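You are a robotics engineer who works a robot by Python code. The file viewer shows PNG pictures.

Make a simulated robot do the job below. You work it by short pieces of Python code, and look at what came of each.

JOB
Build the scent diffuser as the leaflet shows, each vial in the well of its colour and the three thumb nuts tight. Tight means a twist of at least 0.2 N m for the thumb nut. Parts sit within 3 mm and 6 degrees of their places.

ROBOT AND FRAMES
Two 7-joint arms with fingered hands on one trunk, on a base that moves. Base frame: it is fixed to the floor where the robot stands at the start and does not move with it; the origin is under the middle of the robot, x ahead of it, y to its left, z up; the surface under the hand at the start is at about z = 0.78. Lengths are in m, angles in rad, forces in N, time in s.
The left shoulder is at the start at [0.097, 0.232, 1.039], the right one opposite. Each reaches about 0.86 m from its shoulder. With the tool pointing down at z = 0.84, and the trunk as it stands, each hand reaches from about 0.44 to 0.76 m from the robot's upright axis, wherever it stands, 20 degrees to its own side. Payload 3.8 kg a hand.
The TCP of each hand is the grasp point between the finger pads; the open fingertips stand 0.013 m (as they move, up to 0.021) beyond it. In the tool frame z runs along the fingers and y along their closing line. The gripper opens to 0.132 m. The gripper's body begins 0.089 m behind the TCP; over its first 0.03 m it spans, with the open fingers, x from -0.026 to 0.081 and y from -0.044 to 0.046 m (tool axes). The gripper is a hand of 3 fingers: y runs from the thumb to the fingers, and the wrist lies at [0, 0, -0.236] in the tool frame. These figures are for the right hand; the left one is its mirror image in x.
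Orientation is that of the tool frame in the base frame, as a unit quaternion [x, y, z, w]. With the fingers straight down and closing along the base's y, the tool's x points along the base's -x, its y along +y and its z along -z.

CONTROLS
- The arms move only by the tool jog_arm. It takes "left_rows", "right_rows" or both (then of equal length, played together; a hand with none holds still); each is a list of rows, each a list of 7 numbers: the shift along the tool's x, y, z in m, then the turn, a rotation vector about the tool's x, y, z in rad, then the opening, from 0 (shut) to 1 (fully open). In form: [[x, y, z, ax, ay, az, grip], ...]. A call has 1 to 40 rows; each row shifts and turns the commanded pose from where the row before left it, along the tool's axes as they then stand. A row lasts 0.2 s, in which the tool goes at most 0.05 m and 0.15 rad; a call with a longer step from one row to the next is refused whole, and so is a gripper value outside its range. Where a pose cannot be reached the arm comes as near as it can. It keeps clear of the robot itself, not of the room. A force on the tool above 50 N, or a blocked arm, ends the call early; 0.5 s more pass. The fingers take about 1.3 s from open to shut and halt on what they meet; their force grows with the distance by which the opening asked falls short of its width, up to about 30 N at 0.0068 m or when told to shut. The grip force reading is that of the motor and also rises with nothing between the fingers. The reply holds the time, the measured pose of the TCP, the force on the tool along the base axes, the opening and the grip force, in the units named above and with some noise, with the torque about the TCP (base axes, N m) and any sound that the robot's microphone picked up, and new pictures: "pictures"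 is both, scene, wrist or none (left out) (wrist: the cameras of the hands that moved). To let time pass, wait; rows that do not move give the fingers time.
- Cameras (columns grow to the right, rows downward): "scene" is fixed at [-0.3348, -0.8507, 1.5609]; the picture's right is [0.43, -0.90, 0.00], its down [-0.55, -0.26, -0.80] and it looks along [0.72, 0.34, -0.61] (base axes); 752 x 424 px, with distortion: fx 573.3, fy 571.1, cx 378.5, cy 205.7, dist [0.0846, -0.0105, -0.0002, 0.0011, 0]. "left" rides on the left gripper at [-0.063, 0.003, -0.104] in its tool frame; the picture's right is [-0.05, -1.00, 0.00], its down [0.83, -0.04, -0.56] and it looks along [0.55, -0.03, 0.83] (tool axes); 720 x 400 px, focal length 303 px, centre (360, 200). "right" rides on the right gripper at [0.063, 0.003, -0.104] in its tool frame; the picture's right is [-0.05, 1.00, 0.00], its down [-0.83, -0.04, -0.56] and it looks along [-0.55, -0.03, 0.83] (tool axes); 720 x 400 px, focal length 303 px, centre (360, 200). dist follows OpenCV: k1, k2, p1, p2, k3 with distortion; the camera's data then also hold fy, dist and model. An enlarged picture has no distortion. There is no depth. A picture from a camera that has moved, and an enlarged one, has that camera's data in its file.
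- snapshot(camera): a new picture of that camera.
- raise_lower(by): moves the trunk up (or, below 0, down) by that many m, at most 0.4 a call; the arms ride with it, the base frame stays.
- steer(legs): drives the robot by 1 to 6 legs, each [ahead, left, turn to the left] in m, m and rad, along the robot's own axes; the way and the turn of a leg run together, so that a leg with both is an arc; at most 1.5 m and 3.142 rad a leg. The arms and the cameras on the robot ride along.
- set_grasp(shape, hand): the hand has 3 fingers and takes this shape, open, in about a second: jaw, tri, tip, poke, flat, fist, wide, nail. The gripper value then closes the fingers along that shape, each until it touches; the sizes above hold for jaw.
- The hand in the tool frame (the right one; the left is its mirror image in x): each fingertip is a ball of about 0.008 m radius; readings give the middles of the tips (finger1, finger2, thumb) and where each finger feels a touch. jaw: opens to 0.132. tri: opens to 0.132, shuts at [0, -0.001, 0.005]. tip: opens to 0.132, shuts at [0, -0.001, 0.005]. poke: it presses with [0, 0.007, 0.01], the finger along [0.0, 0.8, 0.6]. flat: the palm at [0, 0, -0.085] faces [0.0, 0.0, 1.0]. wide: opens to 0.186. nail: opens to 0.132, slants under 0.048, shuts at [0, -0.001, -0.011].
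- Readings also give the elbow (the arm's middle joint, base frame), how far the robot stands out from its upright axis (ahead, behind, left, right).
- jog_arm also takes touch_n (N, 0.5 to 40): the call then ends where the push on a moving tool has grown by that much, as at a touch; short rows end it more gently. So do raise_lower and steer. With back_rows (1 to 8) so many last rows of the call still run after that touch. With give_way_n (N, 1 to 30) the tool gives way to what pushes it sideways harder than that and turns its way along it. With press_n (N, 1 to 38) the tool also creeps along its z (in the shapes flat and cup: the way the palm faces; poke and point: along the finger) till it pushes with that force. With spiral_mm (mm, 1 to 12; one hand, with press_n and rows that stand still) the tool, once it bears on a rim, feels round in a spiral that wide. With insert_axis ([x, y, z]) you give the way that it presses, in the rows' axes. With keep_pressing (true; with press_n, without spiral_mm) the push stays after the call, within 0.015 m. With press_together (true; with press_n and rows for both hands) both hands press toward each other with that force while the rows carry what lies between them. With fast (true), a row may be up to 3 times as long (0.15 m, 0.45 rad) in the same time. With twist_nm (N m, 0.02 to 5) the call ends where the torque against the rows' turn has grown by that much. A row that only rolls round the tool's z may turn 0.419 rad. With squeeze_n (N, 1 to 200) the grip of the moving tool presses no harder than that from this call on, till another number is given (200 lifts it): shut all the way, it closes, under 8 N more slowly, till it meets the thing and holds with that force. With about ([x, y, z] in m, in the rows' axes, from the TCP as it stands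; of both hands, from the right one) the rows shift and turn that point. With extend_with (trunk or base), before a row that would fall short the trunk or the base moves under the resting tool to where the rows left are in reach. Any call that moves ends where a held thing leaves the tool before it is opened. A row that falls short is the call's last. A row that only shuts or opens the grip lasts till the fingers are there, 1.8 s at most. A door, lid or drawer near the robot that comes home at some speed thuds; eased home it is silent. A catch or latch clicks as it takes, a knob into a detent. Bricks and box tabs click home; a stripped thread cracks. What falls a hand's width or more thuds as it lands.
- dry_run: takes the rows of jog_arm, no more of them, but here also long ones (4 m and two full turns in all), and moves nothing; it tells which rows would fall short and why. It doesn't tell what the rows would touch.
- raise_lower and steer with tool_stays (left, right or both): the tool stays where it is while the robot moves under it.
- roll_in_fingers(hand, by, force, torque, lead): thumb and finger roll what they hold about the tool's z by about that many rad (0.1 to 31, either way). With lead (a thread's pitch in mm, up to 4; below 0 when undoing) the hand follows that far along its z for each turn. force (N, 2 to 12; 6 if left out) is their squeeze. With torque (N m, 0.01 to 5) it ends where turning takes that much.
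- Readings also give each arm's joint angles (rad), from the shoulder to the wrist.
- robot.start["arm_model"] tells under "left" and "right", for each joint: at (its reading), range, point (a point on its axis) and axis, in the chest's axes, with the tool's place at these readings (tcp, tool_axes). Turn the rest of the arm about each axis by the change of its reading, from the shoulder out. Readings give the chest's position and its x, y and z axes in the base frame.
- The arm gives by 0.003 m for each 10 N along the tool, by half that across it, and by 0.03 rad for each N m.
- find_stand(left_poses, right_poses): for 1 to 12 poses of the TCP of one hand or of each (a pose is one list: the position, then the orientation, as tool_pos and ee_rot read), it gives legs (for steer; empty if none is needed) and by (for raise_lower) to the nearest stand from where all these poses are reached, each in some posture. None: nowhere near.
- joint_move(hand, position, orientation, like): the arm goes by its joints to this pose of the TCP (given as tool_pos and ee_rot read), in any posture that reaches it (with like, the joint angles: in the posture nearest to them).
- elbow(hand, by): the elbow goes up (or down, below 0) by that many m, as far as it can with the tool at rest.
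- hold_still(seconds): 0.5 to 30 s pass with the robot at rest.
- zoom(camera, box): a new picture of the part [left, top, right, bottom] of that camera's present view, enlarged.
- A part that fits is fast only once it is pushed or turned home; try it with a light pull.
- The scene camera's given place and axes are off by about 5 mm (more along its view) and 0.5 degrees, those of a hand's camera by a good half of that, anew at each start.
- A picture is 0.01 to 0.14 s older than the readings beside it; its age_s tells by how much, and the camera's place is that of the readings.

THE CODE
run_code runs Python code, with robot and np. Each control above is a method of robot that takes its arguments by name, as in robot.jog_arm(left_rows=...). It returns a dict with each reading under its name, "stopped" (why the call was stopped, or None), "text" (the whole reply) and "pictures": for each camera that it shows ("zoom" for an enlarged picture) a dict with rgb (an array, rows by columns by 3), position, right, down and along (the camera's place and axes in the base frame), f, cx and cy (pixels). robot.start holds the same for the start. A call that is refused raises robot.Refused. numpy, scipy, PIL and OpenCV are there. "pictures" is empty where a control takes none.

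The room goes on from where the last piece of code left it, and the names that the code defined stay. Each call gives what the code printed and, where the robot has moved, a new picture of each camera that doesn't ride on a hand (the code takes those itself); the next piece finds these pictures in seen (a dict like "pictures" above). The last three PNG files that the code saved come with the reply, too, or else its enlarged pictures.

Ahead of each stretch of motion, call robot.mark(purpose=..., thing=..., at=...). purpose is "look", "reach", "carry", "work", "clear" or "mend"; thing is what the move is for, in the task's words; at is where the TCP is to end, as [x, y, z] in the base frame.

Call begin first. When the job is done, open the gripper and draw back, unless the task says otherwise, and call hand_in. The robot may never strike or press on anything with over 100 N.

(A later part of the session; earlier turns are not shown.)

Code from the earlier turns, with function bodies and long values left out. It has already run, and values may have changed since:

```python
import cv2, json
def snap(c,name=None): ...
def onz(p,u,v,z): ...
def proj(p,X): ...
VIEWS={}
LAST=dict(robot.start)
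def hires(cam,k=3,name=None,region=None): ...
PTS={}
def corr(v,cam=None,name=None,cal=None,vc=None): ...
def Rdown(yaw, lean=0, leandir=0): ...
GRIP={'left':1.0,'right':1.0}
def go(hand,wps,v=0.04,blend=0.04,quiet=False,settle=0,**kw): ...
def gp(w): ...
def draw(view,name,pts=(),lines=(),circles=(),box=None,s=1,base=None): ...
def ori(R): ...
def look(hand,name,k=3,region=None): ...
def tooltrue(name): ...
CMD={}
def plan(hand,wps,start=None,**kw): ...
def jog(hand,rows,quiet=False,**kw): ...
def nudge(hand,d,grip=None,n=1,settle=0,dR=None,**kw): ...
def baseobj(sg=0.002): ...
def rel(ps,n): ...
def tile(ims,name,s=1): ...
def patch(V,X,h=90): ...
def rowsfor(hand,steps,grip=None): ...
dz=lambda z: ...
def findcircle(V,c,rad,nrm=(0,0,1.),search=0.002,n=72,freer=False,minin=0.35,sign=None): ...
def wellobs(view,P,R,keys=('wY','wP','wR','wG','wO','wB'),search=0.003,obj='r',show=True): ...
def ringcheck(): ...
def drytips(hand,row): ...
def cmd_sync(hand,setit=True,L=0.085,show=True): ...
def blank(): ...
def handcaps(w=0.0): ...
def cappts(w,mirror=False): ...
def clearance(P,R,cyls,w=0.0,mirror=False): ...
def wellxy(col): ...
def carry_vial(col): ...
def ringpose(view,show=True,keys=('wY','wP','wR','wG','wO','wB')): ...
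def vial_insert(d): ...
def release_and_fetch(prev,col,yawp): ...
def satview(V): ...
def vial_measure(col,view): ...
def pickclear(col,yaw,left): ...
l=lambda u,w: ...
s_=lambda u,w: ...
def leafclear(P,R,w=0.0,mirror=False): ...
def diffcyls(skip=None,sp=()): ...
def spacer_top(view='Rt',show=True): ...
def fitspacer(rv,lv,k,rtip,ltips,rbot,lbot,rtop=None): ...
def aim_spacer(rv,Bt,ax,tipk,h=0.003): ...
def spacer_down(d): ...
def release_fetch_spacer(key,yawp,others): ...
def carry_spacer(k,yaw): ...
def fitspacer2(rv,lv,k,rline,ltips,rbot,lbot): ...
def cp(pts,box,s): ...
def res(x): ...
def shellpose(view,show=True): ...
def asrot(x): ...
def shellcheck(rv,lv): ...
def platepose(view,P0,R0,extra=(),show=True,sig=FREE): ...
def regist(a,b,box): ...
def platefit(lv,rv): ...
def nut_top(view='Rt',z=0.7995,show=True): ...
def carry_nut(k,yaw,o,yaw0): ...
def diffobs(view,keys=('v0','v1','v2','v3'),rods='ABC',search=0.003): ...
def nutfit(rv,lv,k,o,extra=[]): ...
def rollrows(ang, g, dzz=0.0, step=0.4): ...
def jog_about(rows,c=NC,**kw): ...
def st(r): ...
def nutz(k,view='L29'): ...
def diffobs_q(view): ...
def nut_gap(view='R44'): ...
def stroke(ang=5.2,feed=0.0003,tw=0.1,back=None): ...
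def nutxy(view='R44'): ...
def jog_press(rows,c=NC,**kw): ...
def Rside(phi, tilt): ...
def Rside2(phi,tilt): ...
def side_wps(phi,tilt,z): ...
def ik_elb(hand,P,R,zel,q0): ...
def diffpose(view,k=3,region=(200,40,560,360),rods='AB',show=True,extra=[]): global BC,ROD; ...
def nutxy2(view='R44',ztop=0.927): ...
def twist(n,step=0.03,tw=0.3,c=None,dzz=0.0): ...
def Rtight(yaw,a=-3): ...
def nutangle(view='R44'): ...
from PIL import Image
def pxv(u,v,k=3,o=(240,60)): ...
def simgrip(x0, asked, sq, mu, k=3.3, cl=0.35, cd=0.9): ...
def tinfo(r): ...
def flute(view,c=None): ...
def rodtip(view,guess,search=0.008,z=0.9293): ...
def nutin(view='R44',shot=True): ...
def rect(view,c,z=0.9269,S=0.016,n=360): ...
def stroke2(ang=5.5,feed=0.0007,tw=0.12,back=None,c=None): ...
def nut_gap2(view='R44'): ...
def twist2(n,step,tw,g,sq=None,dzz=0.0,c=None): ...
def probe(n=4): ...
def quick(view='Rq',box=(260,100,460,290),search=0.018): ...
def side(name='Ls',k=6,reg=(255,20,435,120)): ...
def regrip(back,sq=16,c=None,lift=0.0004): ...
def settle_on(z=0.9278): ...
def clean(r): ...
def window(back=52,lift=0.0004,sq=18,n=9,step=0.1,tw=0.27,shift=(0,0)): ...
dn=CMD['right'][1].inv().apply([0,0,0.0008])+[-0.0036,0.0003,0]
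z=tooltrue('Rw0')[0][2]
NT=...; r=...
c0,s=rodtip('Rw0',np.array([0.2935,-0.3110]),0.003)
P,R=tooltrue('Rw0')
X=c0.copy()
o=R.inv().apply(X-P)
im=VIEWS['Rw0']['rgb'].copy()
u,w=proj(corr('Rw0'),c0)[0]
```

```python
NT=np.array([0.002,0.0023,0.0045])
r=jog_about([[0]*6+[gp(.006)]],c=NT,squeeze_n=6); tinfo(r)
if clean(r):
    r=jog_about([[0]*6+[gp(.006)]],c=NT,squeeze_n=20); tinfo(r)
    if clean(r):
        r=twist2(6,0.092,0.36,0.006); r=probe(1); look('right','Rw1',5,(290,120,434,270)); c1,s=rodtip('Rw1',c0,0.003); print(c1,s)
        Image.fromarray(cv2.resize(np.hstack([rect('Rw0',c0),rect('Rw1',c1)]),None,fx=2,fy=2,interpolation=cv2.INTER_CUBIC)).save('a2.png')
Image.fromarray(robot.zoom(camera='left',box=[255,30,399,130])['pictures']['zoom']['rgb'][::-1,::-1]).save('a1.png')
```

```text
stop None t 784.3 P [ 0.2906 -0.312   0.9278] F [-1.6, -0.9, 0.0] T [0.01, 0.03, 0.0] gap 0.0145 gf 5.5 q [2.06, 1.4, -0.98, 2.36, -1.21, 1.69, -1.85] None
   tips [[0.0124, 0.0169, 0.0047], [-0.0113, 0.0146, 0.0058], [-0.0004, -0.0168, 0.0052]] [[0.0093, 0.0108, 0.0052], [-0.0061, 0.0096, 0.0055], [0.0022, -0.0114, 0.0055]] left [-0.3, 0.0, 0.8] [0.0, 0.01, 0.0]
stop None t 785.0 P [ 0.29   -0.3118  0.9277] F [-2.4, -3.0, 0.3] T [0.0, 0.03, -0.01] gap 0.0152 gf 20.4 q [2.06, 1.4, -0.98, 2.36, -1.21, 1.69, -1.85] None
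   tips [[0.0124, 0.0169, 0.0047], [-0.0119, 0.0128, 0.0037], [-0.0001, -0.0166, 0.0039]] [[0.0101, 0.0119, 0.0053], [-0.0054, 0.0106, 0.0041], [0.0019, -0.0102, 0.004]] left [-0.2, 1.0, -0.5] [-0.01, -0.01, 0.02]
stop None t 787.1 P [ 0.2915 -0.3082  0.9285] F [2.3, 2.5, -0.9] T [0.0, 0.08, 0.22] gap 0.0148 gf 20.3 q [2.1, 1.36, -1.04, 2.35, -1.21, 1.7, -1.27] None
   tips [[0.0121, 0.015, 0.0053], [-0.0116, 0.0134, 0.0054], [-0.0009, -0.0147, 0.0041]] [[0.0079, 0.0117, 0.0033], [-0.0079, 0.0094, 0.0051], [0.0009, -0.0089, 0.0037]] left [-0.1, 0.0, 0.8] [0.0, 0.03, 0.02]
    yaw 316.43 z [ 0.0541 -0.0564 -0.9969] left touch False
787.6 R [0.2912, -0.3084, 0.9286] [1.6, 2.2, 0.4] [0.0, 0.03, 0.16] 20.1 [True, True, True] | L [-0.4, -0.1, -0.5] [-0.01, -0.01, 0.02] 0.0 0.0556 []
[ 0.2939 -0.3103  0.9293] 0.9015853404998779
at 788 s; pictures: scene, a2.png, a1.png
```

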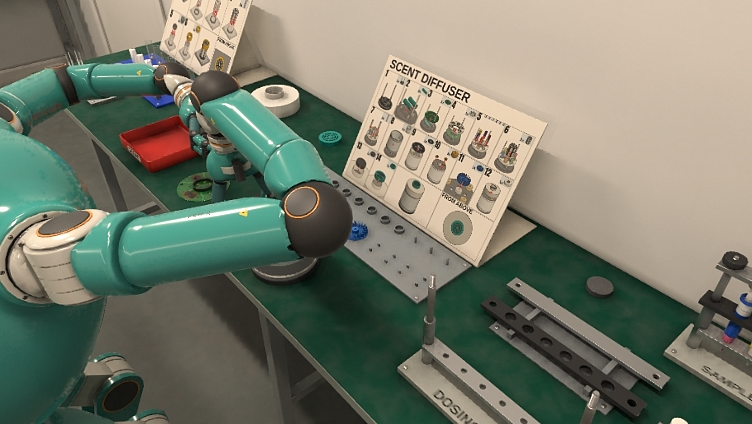

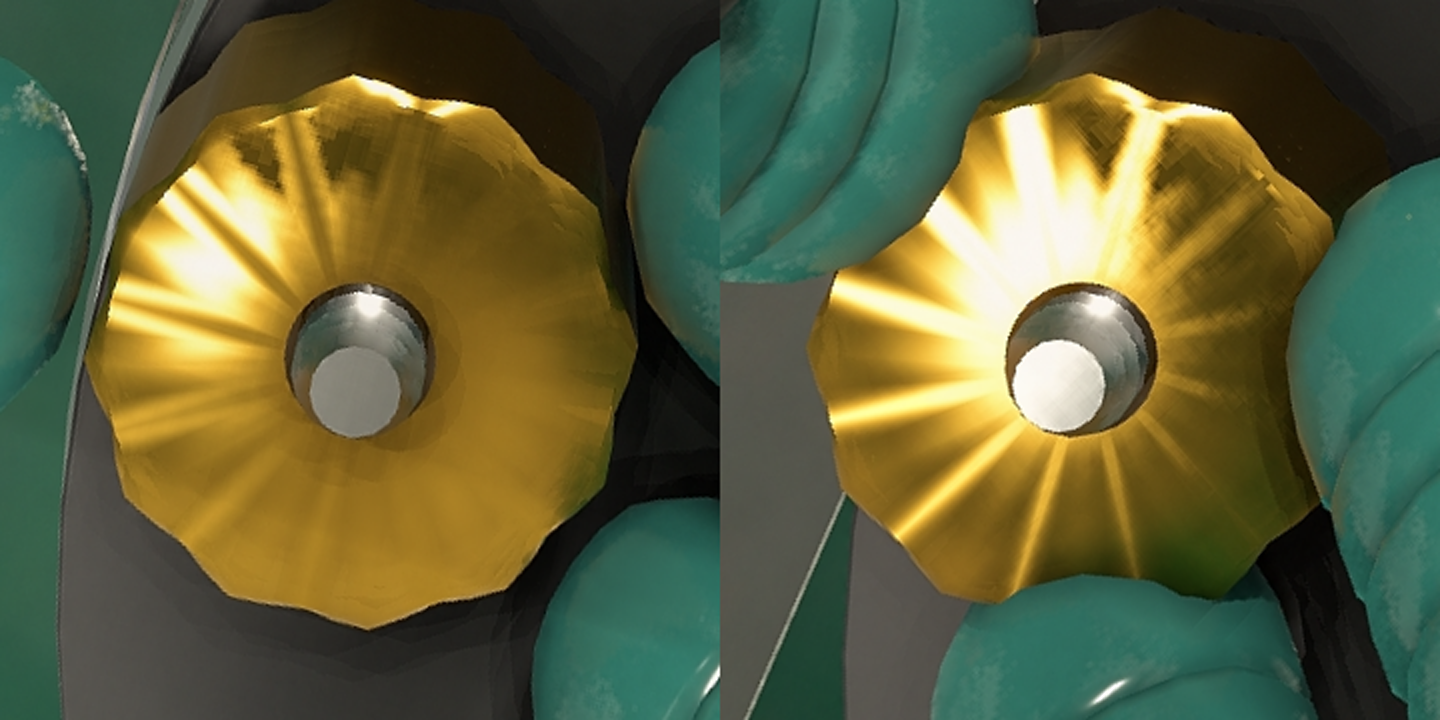

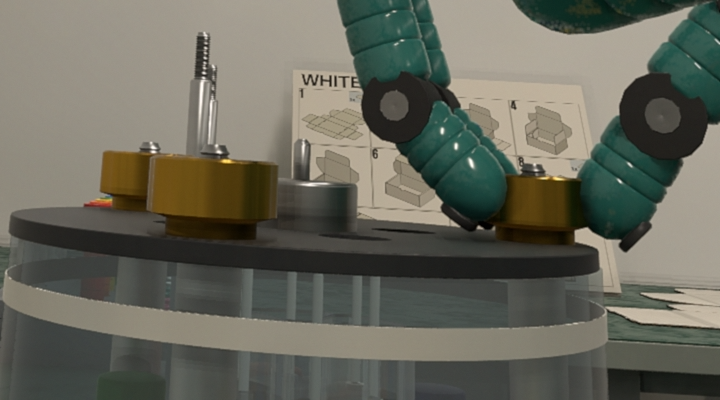

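```python
def gap3(view,guess):
    c,s=rodtip(view,guess,0.003); V=corr(view); best=None
    for z in np.arange(-0.003,-0.0015,0.00025):
        b=findcircle(V,c+dz(z),0.00335,search=0.0006,minin=0.3,n=144)
        if b is not None and (best is None or b[2]>best[2]): best=b
    o=V['position']; h=(c-o)[:2]; t=np.linalg.norm(h)/(o[2]-c[2]); h/=np.linalg.norm(h)
    return round(float((best[0][2]-c[2]+(best[0]-c)[:2]@h/t)*1000),3),round(float(best[2]),2),round(s,2)
gA=np.array([0.2938,-0.3105])
for v in('R90','R91','Rw2','Rw0','Rw1'): print(v,gap3(v,gA))
for i in range(3): look('right','Rt',6,(310,150,430,240)); print(gap3('Rt',gA))
gB=np.array([0.3773,-0.2955])
for v in('R74','R75','R76','R78','R79','R80','R81','R82'): print('B',v,gap3(v,gB))
gC=np.array([0.3642,-0.379])
for v in('R83','R84','R85','R86','R87','R88'): print('C',v,gap3(v,gC))
blank()
```

```text
R90 (-2.114, 0.72, 0.67)
R91 (-2.449, 0.85, 0.87)
Rw2 (-2.514, 0.85, 0.86)
Rw0 (-2.176, 0.81, 0.55)
Rw1 (-2.505, 0.92, 0.93)
(-2.519, 0.92, 0.92)
(-2.535, 0.92, 0.91)
(-2.521, 0.92, 0.91)
B R74 (-2.331, 0.94, 0.88)
B R75 (-2.361, 0.94, 0.79)
B R76 (-2.396, 0.88, 0.87)
B R78 (-2.45, 0.94, 0.88)
B R79 (-2.431, 0.85, 0.79)
B R80 (-2.414, 0.78, 0.66)
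B R81 (-2.492, 0.89, 0.9)
B R82 (-2.407, 0.86, 0.79)
C R83 (-2.417, 0.84, 0.75)
C R84 (-2.386, 0.74, 0.66)
C R85 (-2.444, 0.89, 0.61)
C R86 (-2.425, 0.65, 0.55)
C R87 (-2.478, 0.85, 0.72)
C R88 (-2.397, 0.81, 0.64)
at 788 s; pictures: z0.png
```

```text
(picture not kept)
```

```python
Pc,Rc=CMD['right']
robot.mark(purpose='clear',thing='thumb nut',at=[float(Pc[0]),float(Pc[1]),0.96])
r=jog('right',[[0]*6+[gp(.028)]],quiet=True); tinfo(r)
look('right','Rw3',5,(290,120,434,270)); c3,s=rodtip('Rw3',c1,0.003); imA=np.hstack([rect('Rw1',c1),rect('Rw3',c3)])
FAN=np.array(PTS['fan']); print(FAN); Rw=Rdown(248); Ph=np.array([FAN[0],FAN[1],0.85])
robot.mark(purpose='reach',thing='fan',at=[float(FAN[0]),float(FAN[1]),0.80])
wps=[(Pc+[0,0,0.042],None,gp(.034),0.012),(np.array([0.42,-0.385,0.968]),Rdown(268),gp(.055)),(Ph+[0,0,0.05],Rw,gp(.066)),(Ph,None,None)]
rr=plan('right',wps,v=0.035,blend=[0.015,0.045,0.03]); print(len(rr),robot.dry_run(right_rows=rr)['text'][:50])
r=jog('right',rr+[[0]*6+[rr[-1][6]]],quiet=True); tinfo(r)
look('right','F1',6,(290,50,450,210)); Image.fromarray(VIEWS['F1']['rgb']).save('a1.png'); Image.fromarray(imA).save('a2.png')
snap('scene'); v,_=hires('scene',6,'S93',(325,205,385,260)); Image.fromarray(v['rgb']).resize((1080,990),Image.LANCZOS).save('a3.png')
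```

```text
stop None t 788.7 P [ 0.2923 -0.308   0.9286] F [0.0, 0.5, 0.0] T [-0.04, 0.01, 0.01] gap 0.0284 gf 0.2 q [2.1, 1.36, -1.04, 2.35, -1.21, 1.71, -1.27] None
   tips [[0.0118, 0.0234, 0.0046], [-0.0123, 0.0219, 0.0052], [-0.0004, -0.0223, 0.004]] None left [0.7, 0.7, -0.1] [0.01, 0.0, -0.01]
[ 0.4749 -0.4202  0.7952]
16 every row is in reach
right fingertips at the last
stop None t 792.3 P [ 0.4763 -0.4201  0.8506] F [0.1, -0.6, -0.2] T [-0.02, 0.02, 0.01] gap 0.0652 gf 0.1 q [2.04, 1.13, -1.28, 1.52, -1.44, 1.63, -0.73] None
   tips [[0.0115, 0.041, 0.0041], [-0.0122, 0.0395, 0.0059], [-0.0005, -0.0416, 0.0043]] None left [-0.1, 0.5, -0.3] [0.04, 0.0, -0.06]
at 792 s; pictures: scene, a1.png, a2.png, a3.png
```

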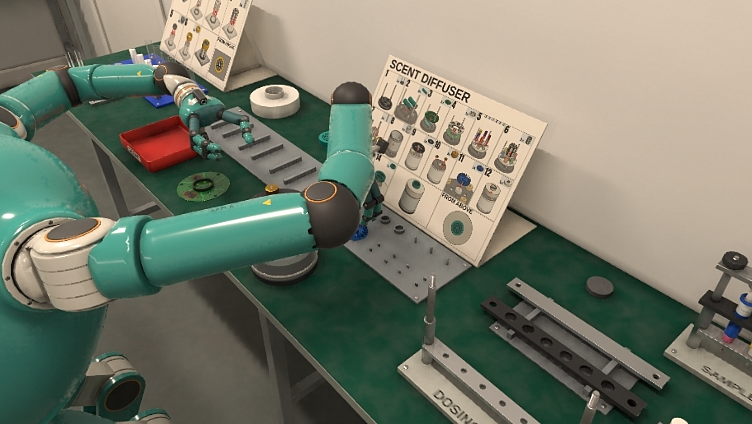

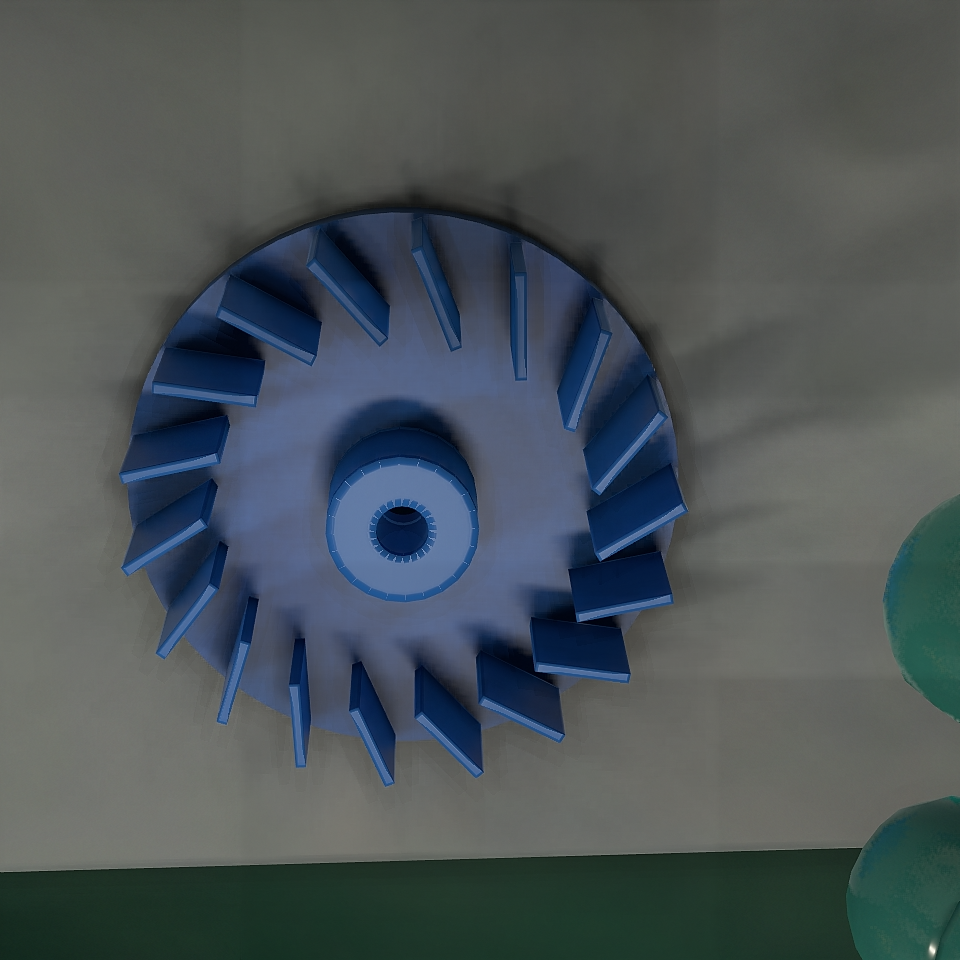

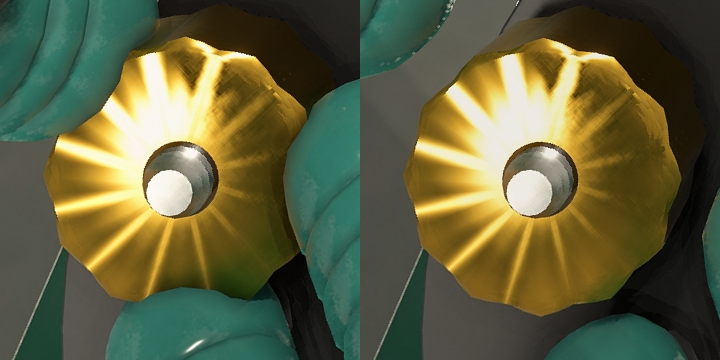

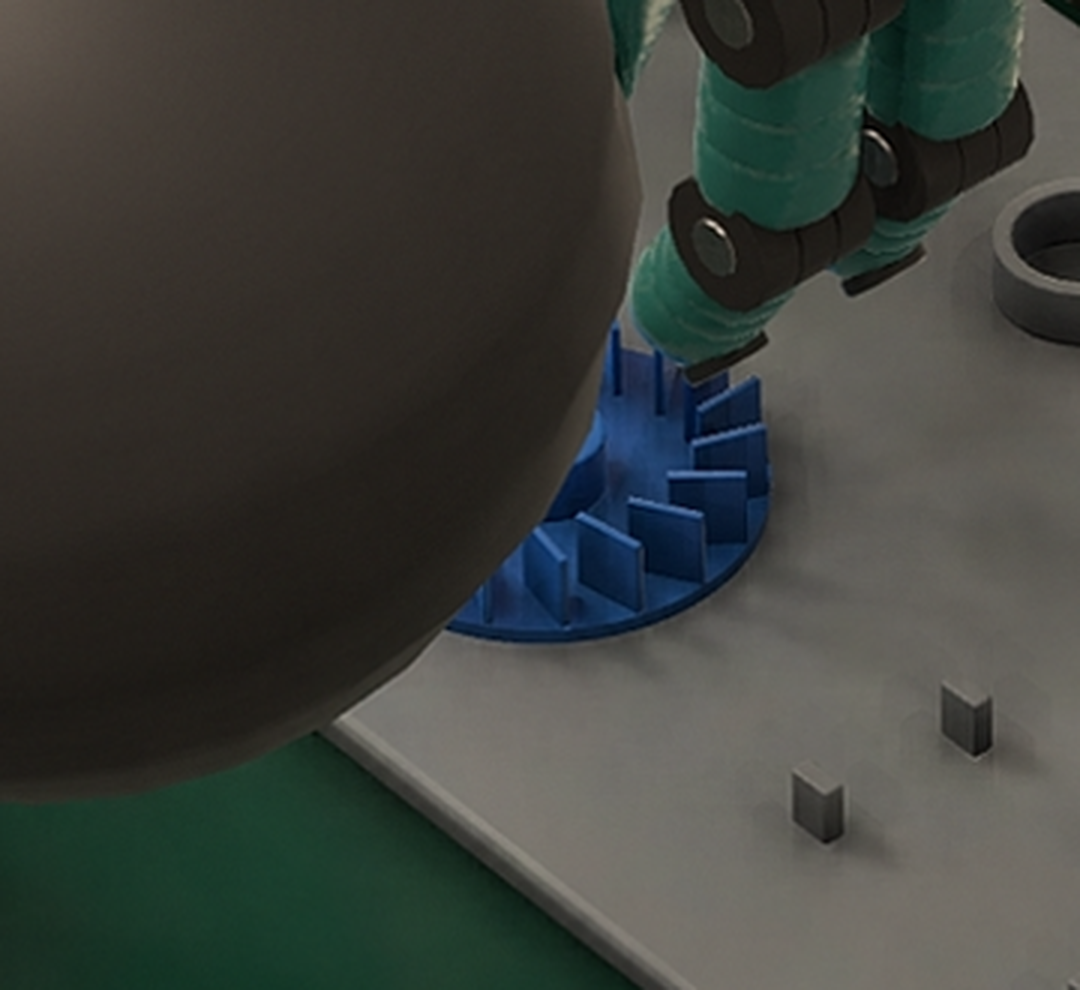

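```python
import inspect
print(CMD, GRIP)
print(PTS.keys())
for k in ['fan','filter','cap','grille']:
    print(k, PTS.get(k))
blank()
```

```text
{'right': (array([ 0.4749, -0.4202,  0.85  ]), Rotation.from_matrix(array([[ 0.9272, -0.3746, -0.    ],
                            [-0.3746, -0.9272,  0.    ],
                            [-0.    , -0.    , -1.    ]]))), 'left': (array([ 0.4317, -0.1768,  0.965 ]), Rotation.from_matrix(array([[-0.1053, -0.9135, -0.3929],
                            [-0.2364,  0.4067, -0.8824],
                            [ 0.9659, -0.    , -0.2588]])))} {'left': 0.3, 'right': 0.5}
dict_keys(['bbar', 'blue', 'fan', 'gbar', 'green', 'nut1', 'nut2', 'nut3', 'orange', 'purple', 'red', 'rodA', 'rodB', 'rodC', 'scrFR', 'scrG', 'sp1', 'sp2', 'sp3', 'yellow', 'bosA', 'bosB', 'bosC', 'cFL', 'cFR', 'cNL', 'cNR', 'pF1', 'pF2', 'pF3', 'pF4', 'pN1', 'pN2', 'pN3', 'pN4', 'filter', 'hD1', 'scrBR', 'scrD1', 'pcbA', 'pcbB', 'pcbC', 'rgA', 'rgB', 'rgC', 'scrBL', 'scrBlue', 'scrFL', 'tpB', 'tpL', 'tpR', 'wB', 'wG', 'wO', 'wP', 'wR', 'wY', 'bat1e', 'pad1', 'pad2', 'pad3', 'pad4', 'pad5', 'pad6'])
fan [ 0.4749 -0.4202  0.7952]
filter [ 0.526  -0.8991  0.7905]
cap None
grille None
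at 792 s; pictures: z0.png
```

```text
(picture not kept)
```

```python
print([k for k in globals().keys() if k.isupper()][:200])
V=VIEWS['F1'] if 'VIEWS' in globals() else None
print(type(V))
if V is not None: print(V.keys(), V['rgb'].shape)
blank()
```

```text
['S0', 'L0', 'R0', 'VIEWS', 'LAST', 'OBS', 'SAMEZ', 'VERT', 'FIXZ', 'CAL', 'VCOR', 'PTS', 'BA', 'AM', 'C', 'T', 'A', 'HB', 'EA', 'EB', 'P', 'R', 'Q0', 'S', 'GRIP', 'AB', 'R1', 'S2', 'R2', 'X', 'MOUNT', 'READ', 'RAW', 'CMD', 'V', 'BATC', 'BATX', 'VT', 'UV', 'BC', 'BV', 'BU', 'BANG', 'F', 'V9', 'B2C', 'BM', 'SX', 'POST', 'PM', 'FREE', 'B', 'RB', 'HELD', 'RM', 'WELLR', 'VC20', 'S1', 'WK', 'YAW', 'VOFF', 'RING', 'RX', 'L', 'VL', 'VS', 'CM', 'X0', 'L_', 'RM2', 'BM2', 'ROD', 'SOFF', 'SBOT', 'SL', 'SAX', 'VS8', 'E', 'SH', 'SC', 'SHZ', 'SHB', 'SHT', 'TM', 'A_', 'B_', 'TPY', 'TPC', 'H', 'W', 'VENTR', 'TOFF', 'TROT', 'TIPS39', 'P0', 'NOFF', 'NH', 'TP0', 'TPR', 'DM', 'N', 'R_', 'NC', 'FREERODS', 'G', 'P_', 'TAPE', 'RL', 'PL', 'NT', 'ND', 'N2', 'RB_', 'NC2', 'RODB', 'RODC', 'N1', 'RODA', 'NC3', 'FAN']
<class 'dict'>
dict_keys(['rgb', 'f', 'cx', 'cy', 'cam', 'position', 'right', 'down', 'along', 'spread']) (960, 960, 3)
at 792 s; pictures: z0.png
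```

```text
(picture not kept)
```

```python
from PIL import Image
V=VIEWS['F1']
Image.fromarray(V['rgb']).save('a1.png')
print(FAN)
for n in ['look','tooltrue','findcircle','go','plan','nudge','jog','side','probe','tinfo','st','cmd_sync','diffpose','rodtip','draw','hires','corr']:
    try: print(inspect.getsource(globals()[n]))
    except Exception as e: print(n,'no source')
```

```text
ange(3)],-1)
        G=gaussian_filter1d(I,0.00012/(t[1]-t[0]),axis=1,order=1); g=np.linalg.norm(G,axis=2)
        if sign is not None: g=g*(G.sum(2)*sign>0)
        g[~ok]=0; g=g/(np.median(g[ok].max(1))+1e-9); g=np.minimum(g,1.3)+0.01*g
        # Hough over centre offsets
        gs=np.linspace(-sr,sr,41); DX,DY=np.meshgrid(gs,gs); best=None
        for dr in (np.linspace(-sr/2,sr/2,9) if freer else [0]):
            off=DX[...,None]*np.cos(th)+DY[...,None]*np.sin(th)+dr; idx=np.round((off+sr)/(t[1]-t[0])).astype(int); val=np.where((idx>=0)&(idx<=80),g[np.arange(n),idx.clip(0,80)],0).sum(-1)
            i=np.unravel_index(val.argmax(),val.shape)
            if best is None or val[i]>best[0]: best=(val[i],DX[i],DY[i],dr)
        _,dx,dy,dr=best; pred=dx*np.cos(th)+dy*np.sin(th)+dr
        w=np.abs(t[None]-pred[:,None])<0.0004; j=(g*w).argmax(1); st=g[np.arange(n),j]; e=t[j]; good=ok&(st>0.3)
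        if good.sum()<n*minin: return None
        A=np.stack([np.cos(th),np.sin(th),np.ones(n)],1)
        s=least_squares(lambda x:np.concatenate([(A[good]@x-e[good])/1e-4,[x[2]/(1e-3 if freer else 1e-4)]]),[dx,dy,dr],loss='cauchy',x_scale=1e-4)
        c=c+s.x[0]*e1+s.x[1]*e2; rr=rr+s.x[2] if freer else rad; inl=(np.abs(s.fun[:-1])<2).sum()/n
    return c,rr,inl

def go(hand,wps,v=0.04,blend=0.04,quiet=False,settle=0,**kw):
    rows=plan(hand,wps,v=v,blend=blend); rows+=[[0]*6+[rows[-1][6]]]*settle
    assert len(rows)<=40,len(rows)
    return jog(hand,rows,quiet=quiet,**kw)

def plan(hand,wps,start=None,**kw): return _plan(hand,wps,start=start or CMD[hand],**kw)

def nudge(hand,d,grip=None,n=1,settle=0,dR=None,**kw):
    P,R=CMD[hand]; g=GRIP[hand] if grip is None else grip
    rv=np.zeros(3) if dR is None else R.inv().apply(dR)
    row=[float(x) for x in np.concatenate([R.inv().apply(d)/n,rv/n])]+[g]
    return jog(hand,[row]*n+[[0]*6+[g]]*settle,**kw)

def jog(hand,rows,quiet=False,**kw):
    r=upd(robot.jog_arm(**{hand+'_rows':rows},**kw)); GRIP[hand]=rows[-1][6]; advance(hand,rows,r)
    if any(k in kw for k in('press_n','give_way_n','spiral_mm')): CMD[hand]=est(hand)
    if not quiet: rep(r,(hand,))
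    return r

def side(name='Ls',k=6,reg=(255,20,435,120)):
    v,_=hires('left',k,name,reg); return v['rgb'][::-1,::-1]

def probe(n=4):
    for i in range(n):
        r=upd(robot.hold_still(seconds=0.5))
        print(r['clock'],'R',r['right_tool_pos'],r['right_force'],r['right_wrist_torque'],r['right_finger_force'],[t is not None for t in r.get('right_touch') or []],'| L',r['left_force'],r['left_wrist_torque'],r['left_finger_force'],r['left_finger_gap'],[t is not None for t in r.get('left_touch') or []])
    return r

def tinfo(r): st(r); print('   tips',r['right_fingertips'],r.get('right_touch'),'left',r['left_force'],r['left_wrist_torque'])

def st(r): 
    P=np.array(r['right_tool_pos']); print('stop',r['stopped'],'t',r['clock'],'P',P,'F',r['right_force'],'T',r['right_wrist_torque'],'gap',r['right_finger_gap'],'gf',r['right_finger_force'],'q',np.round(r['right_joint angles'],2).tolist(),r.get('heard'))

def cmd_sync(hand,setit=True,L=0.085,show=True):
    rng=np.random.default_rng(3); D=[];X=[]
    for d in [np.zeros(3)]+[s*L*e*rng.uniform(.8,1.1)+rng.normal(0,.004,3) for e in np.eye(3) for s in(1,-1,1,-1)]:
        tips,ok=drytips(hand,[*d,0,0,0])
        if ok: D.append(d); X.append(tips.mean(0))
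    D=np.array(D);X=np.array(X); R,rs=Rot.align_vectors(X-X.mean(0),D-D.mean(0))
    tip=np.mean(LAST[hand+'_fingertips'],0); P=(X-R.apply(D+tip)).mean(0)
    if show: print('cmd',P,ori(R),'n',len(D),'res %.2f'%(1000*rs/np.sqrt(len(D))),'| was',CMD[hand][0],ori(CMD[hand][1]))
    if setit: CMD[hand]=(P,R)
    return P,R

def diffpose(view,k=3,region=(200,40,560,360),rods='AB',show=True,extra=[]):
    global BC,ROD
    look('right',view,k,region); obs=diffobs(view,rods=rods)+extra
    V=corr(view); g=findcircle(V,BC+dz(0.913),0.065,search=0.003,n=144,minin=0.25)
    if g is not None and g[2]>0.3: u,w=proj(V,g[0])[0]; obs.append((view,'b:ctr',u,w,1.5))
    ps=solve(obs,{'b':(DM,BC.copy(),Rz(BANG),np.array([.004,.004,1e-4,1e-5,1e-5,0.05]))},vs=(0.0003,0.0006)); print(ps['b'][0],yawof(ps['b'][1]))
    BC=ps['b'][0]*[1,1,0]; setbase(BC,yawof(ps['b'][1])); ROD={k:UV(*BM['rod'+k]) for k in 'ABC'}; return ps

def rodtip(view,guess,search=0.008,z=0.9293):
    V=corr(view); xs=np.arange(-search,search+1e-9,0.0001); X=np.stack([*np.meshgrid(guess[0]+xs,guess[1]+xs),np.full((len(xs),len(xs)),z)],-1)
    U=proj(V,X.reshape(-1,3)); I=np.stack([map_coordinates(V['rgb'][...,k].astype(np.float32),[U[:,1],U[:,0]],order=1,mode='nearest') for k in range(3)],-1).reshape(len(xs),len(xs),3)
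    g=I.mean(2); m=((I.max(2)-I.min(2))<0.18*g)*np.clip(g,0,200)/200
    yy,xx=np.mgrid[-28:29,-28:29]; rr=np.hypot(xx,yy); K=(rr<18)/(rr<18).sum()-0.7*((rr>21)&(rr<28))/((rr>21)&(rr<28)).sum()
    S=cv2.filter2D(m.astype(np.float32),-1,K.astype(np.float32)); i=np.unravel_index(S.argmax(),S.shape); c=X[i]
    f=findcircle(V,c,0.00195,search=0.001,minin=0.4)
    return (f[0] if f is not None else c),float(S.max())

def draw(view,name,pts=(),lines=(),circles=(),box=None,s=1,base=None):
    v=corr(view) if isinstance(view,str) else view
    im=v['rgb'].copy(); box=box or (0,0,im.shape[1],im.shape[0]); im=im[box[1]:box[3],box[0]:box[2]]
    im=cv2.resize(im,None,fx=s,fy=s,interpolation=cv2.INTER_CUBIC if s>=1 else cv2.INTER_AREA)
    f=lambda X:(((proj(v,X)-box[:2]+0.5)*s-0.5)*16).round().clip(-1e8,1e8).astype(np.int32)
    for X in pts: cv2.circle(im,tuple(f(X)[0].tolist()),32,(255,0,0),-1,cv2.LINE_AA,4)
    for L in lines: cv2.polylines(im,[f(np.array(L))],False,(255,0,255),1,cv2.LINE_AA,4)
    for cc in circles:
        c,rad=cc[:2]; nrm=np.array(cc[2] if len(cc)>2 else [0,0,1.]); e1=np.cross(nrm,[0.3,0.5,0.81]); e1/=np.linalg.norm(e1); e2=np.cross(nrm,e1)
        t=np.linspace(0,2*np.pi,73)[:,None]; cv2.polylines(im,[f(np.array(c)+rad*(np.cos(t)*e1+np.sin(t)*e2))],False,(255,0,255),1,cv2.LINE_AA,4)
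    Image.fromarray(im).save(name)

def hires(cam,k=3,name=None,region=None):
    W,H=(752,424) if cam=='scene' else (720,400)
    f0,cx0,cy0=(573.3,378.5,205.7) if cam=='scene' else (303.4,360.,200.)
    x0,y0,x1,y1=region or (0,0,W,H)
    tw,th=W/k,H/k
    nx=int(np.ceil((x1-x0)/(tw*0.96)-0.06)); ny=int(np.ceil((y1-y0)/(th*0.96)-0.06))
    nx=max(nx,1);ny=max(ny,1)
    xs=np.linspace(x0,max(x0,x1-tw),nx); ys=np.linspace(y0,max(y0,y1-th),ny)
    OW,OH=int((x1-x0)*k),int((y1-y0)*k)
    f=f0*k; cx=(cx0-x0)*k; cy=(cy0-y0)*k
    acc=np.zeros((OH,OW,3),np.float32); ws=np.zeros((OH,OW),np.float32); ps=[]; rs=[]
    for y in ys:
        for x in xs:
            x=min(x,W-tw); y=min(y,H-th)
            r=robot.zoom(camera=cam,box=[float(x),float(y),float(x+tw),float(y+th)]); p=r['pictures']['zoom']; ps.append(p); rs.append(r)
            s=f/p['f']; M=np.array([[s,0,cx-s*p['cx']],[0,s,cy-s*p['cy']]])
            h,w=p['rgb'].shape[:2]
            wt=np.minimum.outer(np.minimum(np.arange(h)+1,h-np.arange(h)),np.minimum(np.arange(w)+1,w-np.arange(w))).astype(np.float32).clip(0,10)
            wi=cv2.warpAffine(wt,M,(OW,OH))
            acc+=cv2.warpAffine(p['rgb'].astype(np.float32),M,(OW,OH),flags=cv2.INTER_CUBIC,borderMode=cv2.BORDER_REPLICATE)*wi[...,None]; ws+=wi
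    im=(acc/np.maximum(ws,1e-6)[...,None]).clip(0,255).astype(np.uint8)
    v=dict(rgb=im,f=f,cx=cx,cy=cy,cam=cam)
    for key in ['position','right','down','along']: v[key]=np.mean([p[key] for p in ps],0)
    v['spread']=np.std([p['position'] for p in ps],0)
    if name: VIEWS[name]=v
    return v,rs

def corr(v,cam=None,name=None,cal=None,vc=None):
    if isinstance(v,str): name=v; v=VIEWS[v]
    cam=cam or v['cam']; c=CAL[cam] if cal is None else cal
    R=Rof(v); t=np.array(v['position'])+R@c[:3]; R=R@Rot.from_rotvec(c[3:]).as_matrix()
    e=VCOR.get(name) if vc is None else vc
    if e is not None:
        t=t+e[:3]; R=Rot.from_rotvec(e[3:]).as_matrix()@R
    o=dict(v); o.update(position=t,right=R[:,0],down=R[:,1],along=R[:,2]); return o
at 792 s; pictures: a1.png
```

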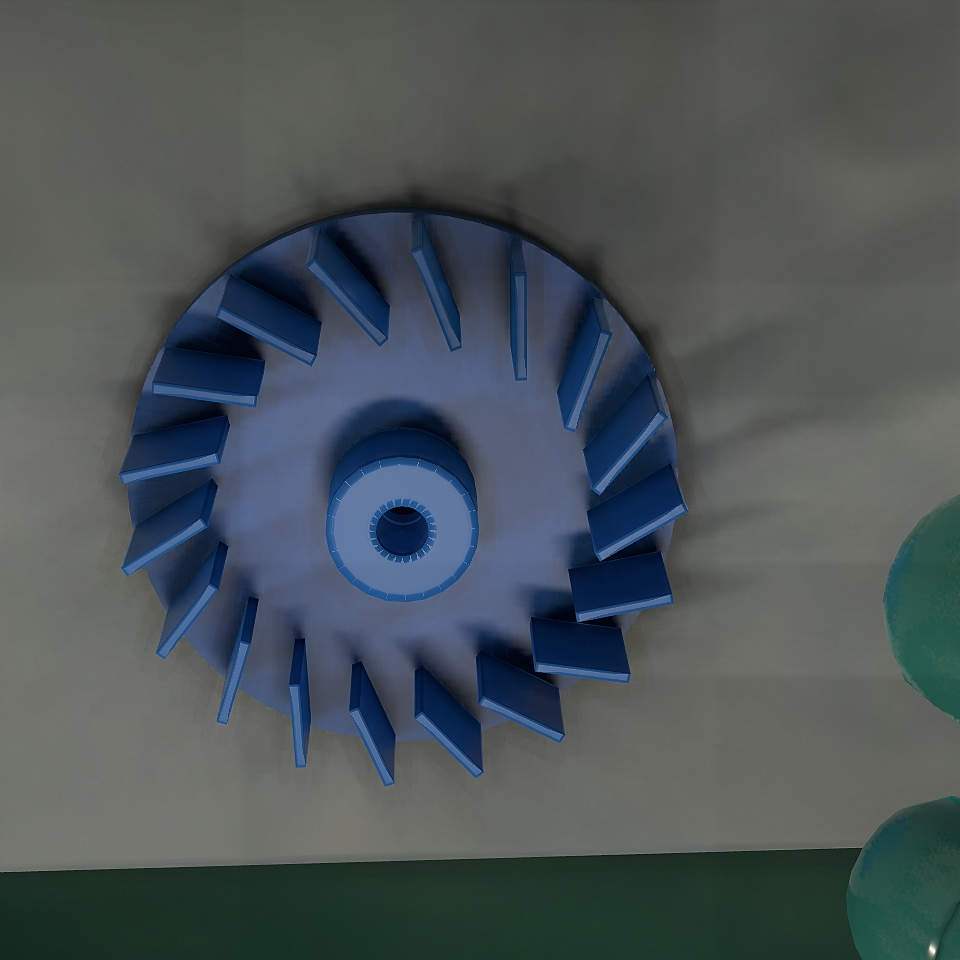

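```python
V=corr('F1')
g=onz(V,403,530,0.7952); print(g)
h=findcircle(V,g,0.0068,search=0.001,freer=True); print('hub',h)
d=findcircle(V,np.array([g[0],g[1],0.787]),0.026,search=0.002,freer=True,n=144,minin=0.25); print('disc',d)
Pt,Rt=tooltrue('F1'); print(Pt,ori(Rt))
print(LAST['right_fingertips'],LAST['right_finger_gap'])
# blade outer top corners
px=[(417,248),(518,272),(606,333),(663,413),(686,508),(671,599),(627,678),(561,738),(478,773),(390,783),(300,766),(222,721),(160,654),(126,569),(122,476),(155,386),(220,312),(311,260)]
for z in (0.793,0.7952,0.797):
    X=np.array([onz(V,u,v,z) for u,v in px]); c=X.mean(0); print(z,c,np.linalg.norm(X-c,axis=1).mean(),np.linalg.norm(X-c,axis=1).std())
X=np.array([onz(V,u,v,0.7952) for u,v in px]); c=X.mean(0)
print(np.sort(np.degrees(np.arctan2(X[:,1]-c[1],X[:,0]-c[0]))%360).round(1))
draw('F1','a1.png',circles=[(h[0],h[1]),(d[0],d[1])])
```

```text
[ 0.475  -0.421   0.7952]
hub (array([ 0.4749, -0.4209,  0.7952]), np.float64(0.006259269748175755), np.float64(1.0))
disc (array([ 0.4749, -0.4208,  0.787 ]), np.float64(0.02597333166389796), np.float64(0.7152777777777778))
[ 0.4763 -0.4204  0.8508] yaw 247.89 z [-0.0005 -0.0006 -1.    ]
[[0.0115, 0.041, 0.0041], [-0.0122, 0.0395, 0.0059], [-0.0005, -0.0416, 0.0043]] 0.0652
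0.793 [ 0.4734 -0.4201  0.793 ] 0.026008045554649337 8.131023055556419e-05
0.7952 [ 0.4743 -0.4205  0.7952] 0.025646874528890754 8.018108383391496e-05
0.797 [ 0.4749 -0.4209  0.797 ] 0.025351370962361 7.925723651617656e-05
[ 11.6  31.3  51.3  71.3  91.4 111.6 131.5 151.7 171.4 191.4 211.3 231.2 251.2 271.6 291.4 312.1 331.6 351.5]
at 792 s; pictures: a1.png
```

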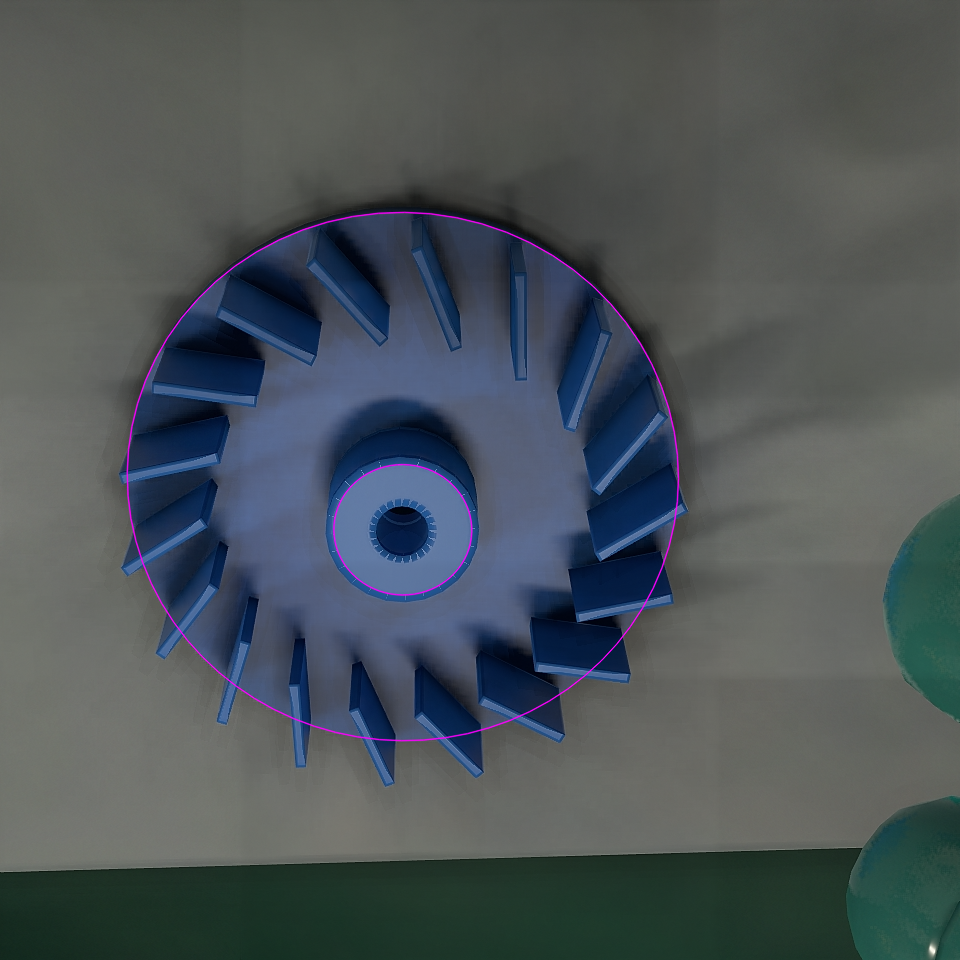

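```python
FAN=np.array([0.4749,-0.4209,0.7952]); PTS['fan']=FAN.copy()
robot.mark(purpose='reach',thing='fan',at=[0.4749,-0.4209,0.801])
r=go('right',[(np.array([0.4745,-0.4209,0.815]),Rdown(248),GRIP['right'])],v=0.018,quiet=True,squeeze_n=4)
st(r)
r=nudge('right',np.array([0,0,-0.0142]),n=4,settle=1,quiet=True,touch_n=4); tinfo(r)
look('right','F2',4,(270,130,450,330)); Pt,Rt=tooltrue('F2'); print(Pt,ori(Rt))
Image.fromarray(VIEWS['F2']['rgb']).save('a1.png')
```

```text
stop None t 793.4 P [ 0.4755 -0.4209  0.8162] F [0.4, -0.9, -0.3] T [-0.02, 0.0, 0.03] gap 0.0652 gf 0.0 q [1.98, 1.13, -1.3, 1.54, -1.48, 1.57, -0.72] None
stop None t 794.8 P [ 0.4744 -0.4211  0.8005] F [-0.3, 0.2, -0.1] T [-0.03, 0.02, 0.02] gap 0.0652 gf 0.1 q [1.96, 1.12, -1.3, 1.54, -1.5, 1.54, -0.72] None
   tips [[0.0115, 0.041, 0.0041], [-0.0122, 0.0395, 0.0059], [-0.0005, -0.0416, 0.0043]] [None, [-0.0107, 0.0421, 0.0156], None] left [-0.4, -0.4, 0.3] [0.0, -0.01, -0.03]
[ 0.4747 -0.4209  0.8012] yaw 247.90 z [-0.0019 -0.0018 -1.    ]
at 795 s; pictures: scene, a1.png
```

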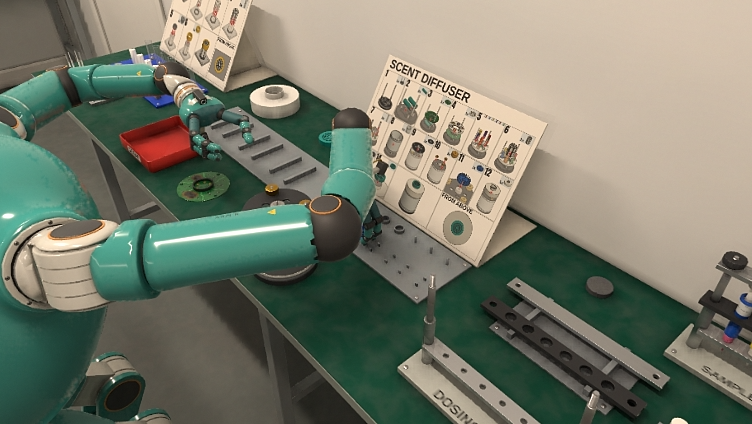

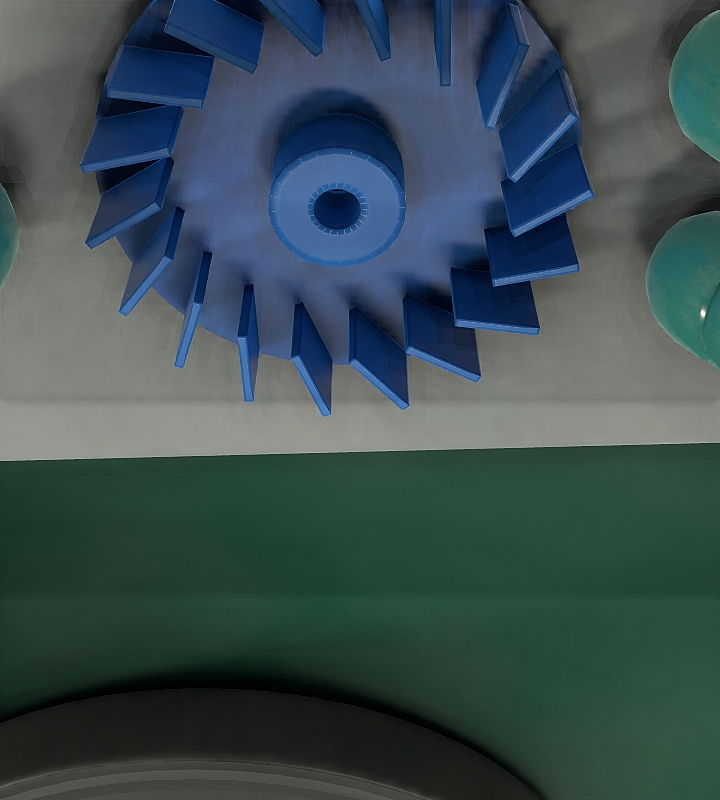

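```python
robot.mark(purpose='reach',thing='fan',at=[0.4749,-0.4209,0.801])
r=nudge('right',np.zeros(3),grip=gp(0.038),n=1,settle=1,quiet=True,squeeze_n=4); tinfo(r)
look('right','F3',4,(250,90,470,270)); Pt,Rt=tooltrue('F3'); print(Pt,ori(Rt))
Image.fromarray(VIEWS['F3']['rgb']).save('a1.png')
```

```text
stop None t 795.8 P [ 0.4744 -0.4212  0.8002] F [0.1, 0.2, 0.4] T [0.01, 0.01, 0.03] gap 0.0468 gf 4.3 q [1.96, 1.12, -1.3, 1.55, -1.5, 1.54, -0.72] None
   tips [[0.0121, 0.0315, 0.0046], [-0.0121, 0.0311, 0.005], [-0.0004, -0.0325, 0.0037]] [[0.0091, 0.0256, 0.006], [-0.0097, 0.0253, 0.0054], [0.001, -0.0236, 0.0042]] left [-0.5, 0.1, -0.1] [-0.01, -0.01, 0.0]
[ 0.4746 -0.4209  0.8009] yaw 247.90 z [-0.0016 -0.0005 -1.    ]
at 796 s; pictures: scene, a1.png
```

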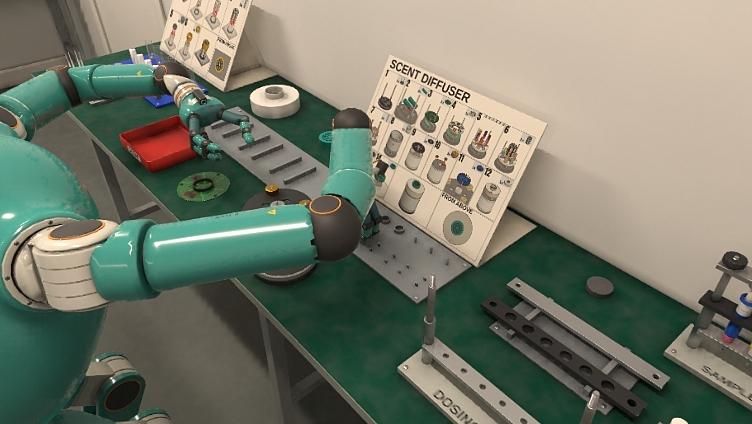

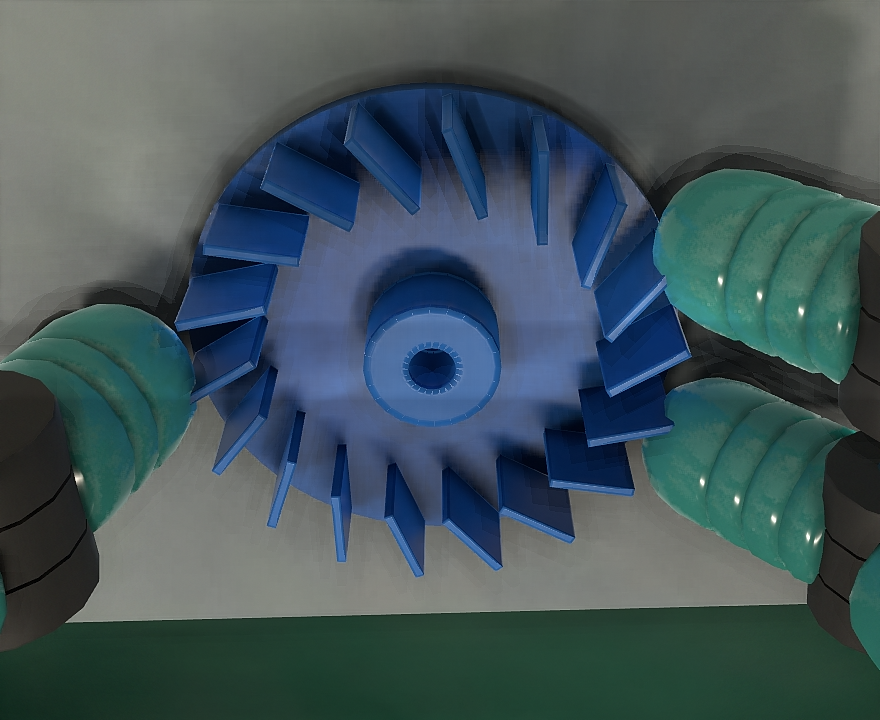

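```python
robot.mark(purpose='carry',thing='fan',at=[0.342,-0.332,0.94])
r=nudge('right',dz(0.016),n=3,quiet=True); tinfo(r)
look('right','F4',4,(250,90,470,270)); Pt,Rt=tooltrue('F4'); print(Pt,ori(Rt))
Image.fromarray(VIEWS['F4']['rgb']).save('a1.png')
def fanfit(view,show=None):
    V=corr(view); Pt,Rt=tooltrue(view); n=-Rt.as_matrix()[:,2]
    g=Pt+Rt.apply([0,0.0003,0.0057])
    h=findcircle(V,g,0.00626,nrm=n,search=0.002)
    d=findcircle(V,g+Rt.apply([0,0,0.0082]),0.026,nrm=n,search=0.002,n=144,minin=0.2)
    out=[]
    for f in (h,d):
        if f is not None: out.append(Rt.inv().apply(f[0]-Pt)); print('tool',out[-1]*1000,f[2])
    if show: draw(view,show,circles=[(f[0],f[1],n) for f in (h,d) if f is not None])
    return out
fanfit('F3'); fanfit('F4','a1.png')
```

```text
stop None t 796.7 P [ 0.4759 -0.4201  0.8161] F [0.4, 0.8, -0.4] T [-0.02, 0.04, 0.02] gap 0.0468 gf 4.8 q [1.98, 1.13, -1.29, 1.54, -1.48, 1.57, -0.72] None
   tips [[0.0121, 0.0315, 0.0046], [-0.0121, 0.0311, 0.005], [-0.0004, -0.0325, 0.0037]] [[0.0099, 0.0243, 0.0046], [-0.0096, 0.0254, 0.0054], [0.0011, -0.0236, 0.0045]] left [0.3, 0.2, -0.4] [0.01, 0.0, -0.02]
[ 0.4754 -0.4201  0.8162] yaw 247.96 z [ 0.0012 -0.0005 -1.    ]
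tool [0.5706 1.8226 5.7   ] 0.9583333333333334
tool [ 0.4107  1.8146 13.9   ] 0.5694444444444444
tool [0.5856 1.8028 5.7   ] 0.9583333333333334
tool [ 0.3642  1.8614 13.9   ] 0.5694444444444444
at 797 s; pictures: scene, a1.png
```

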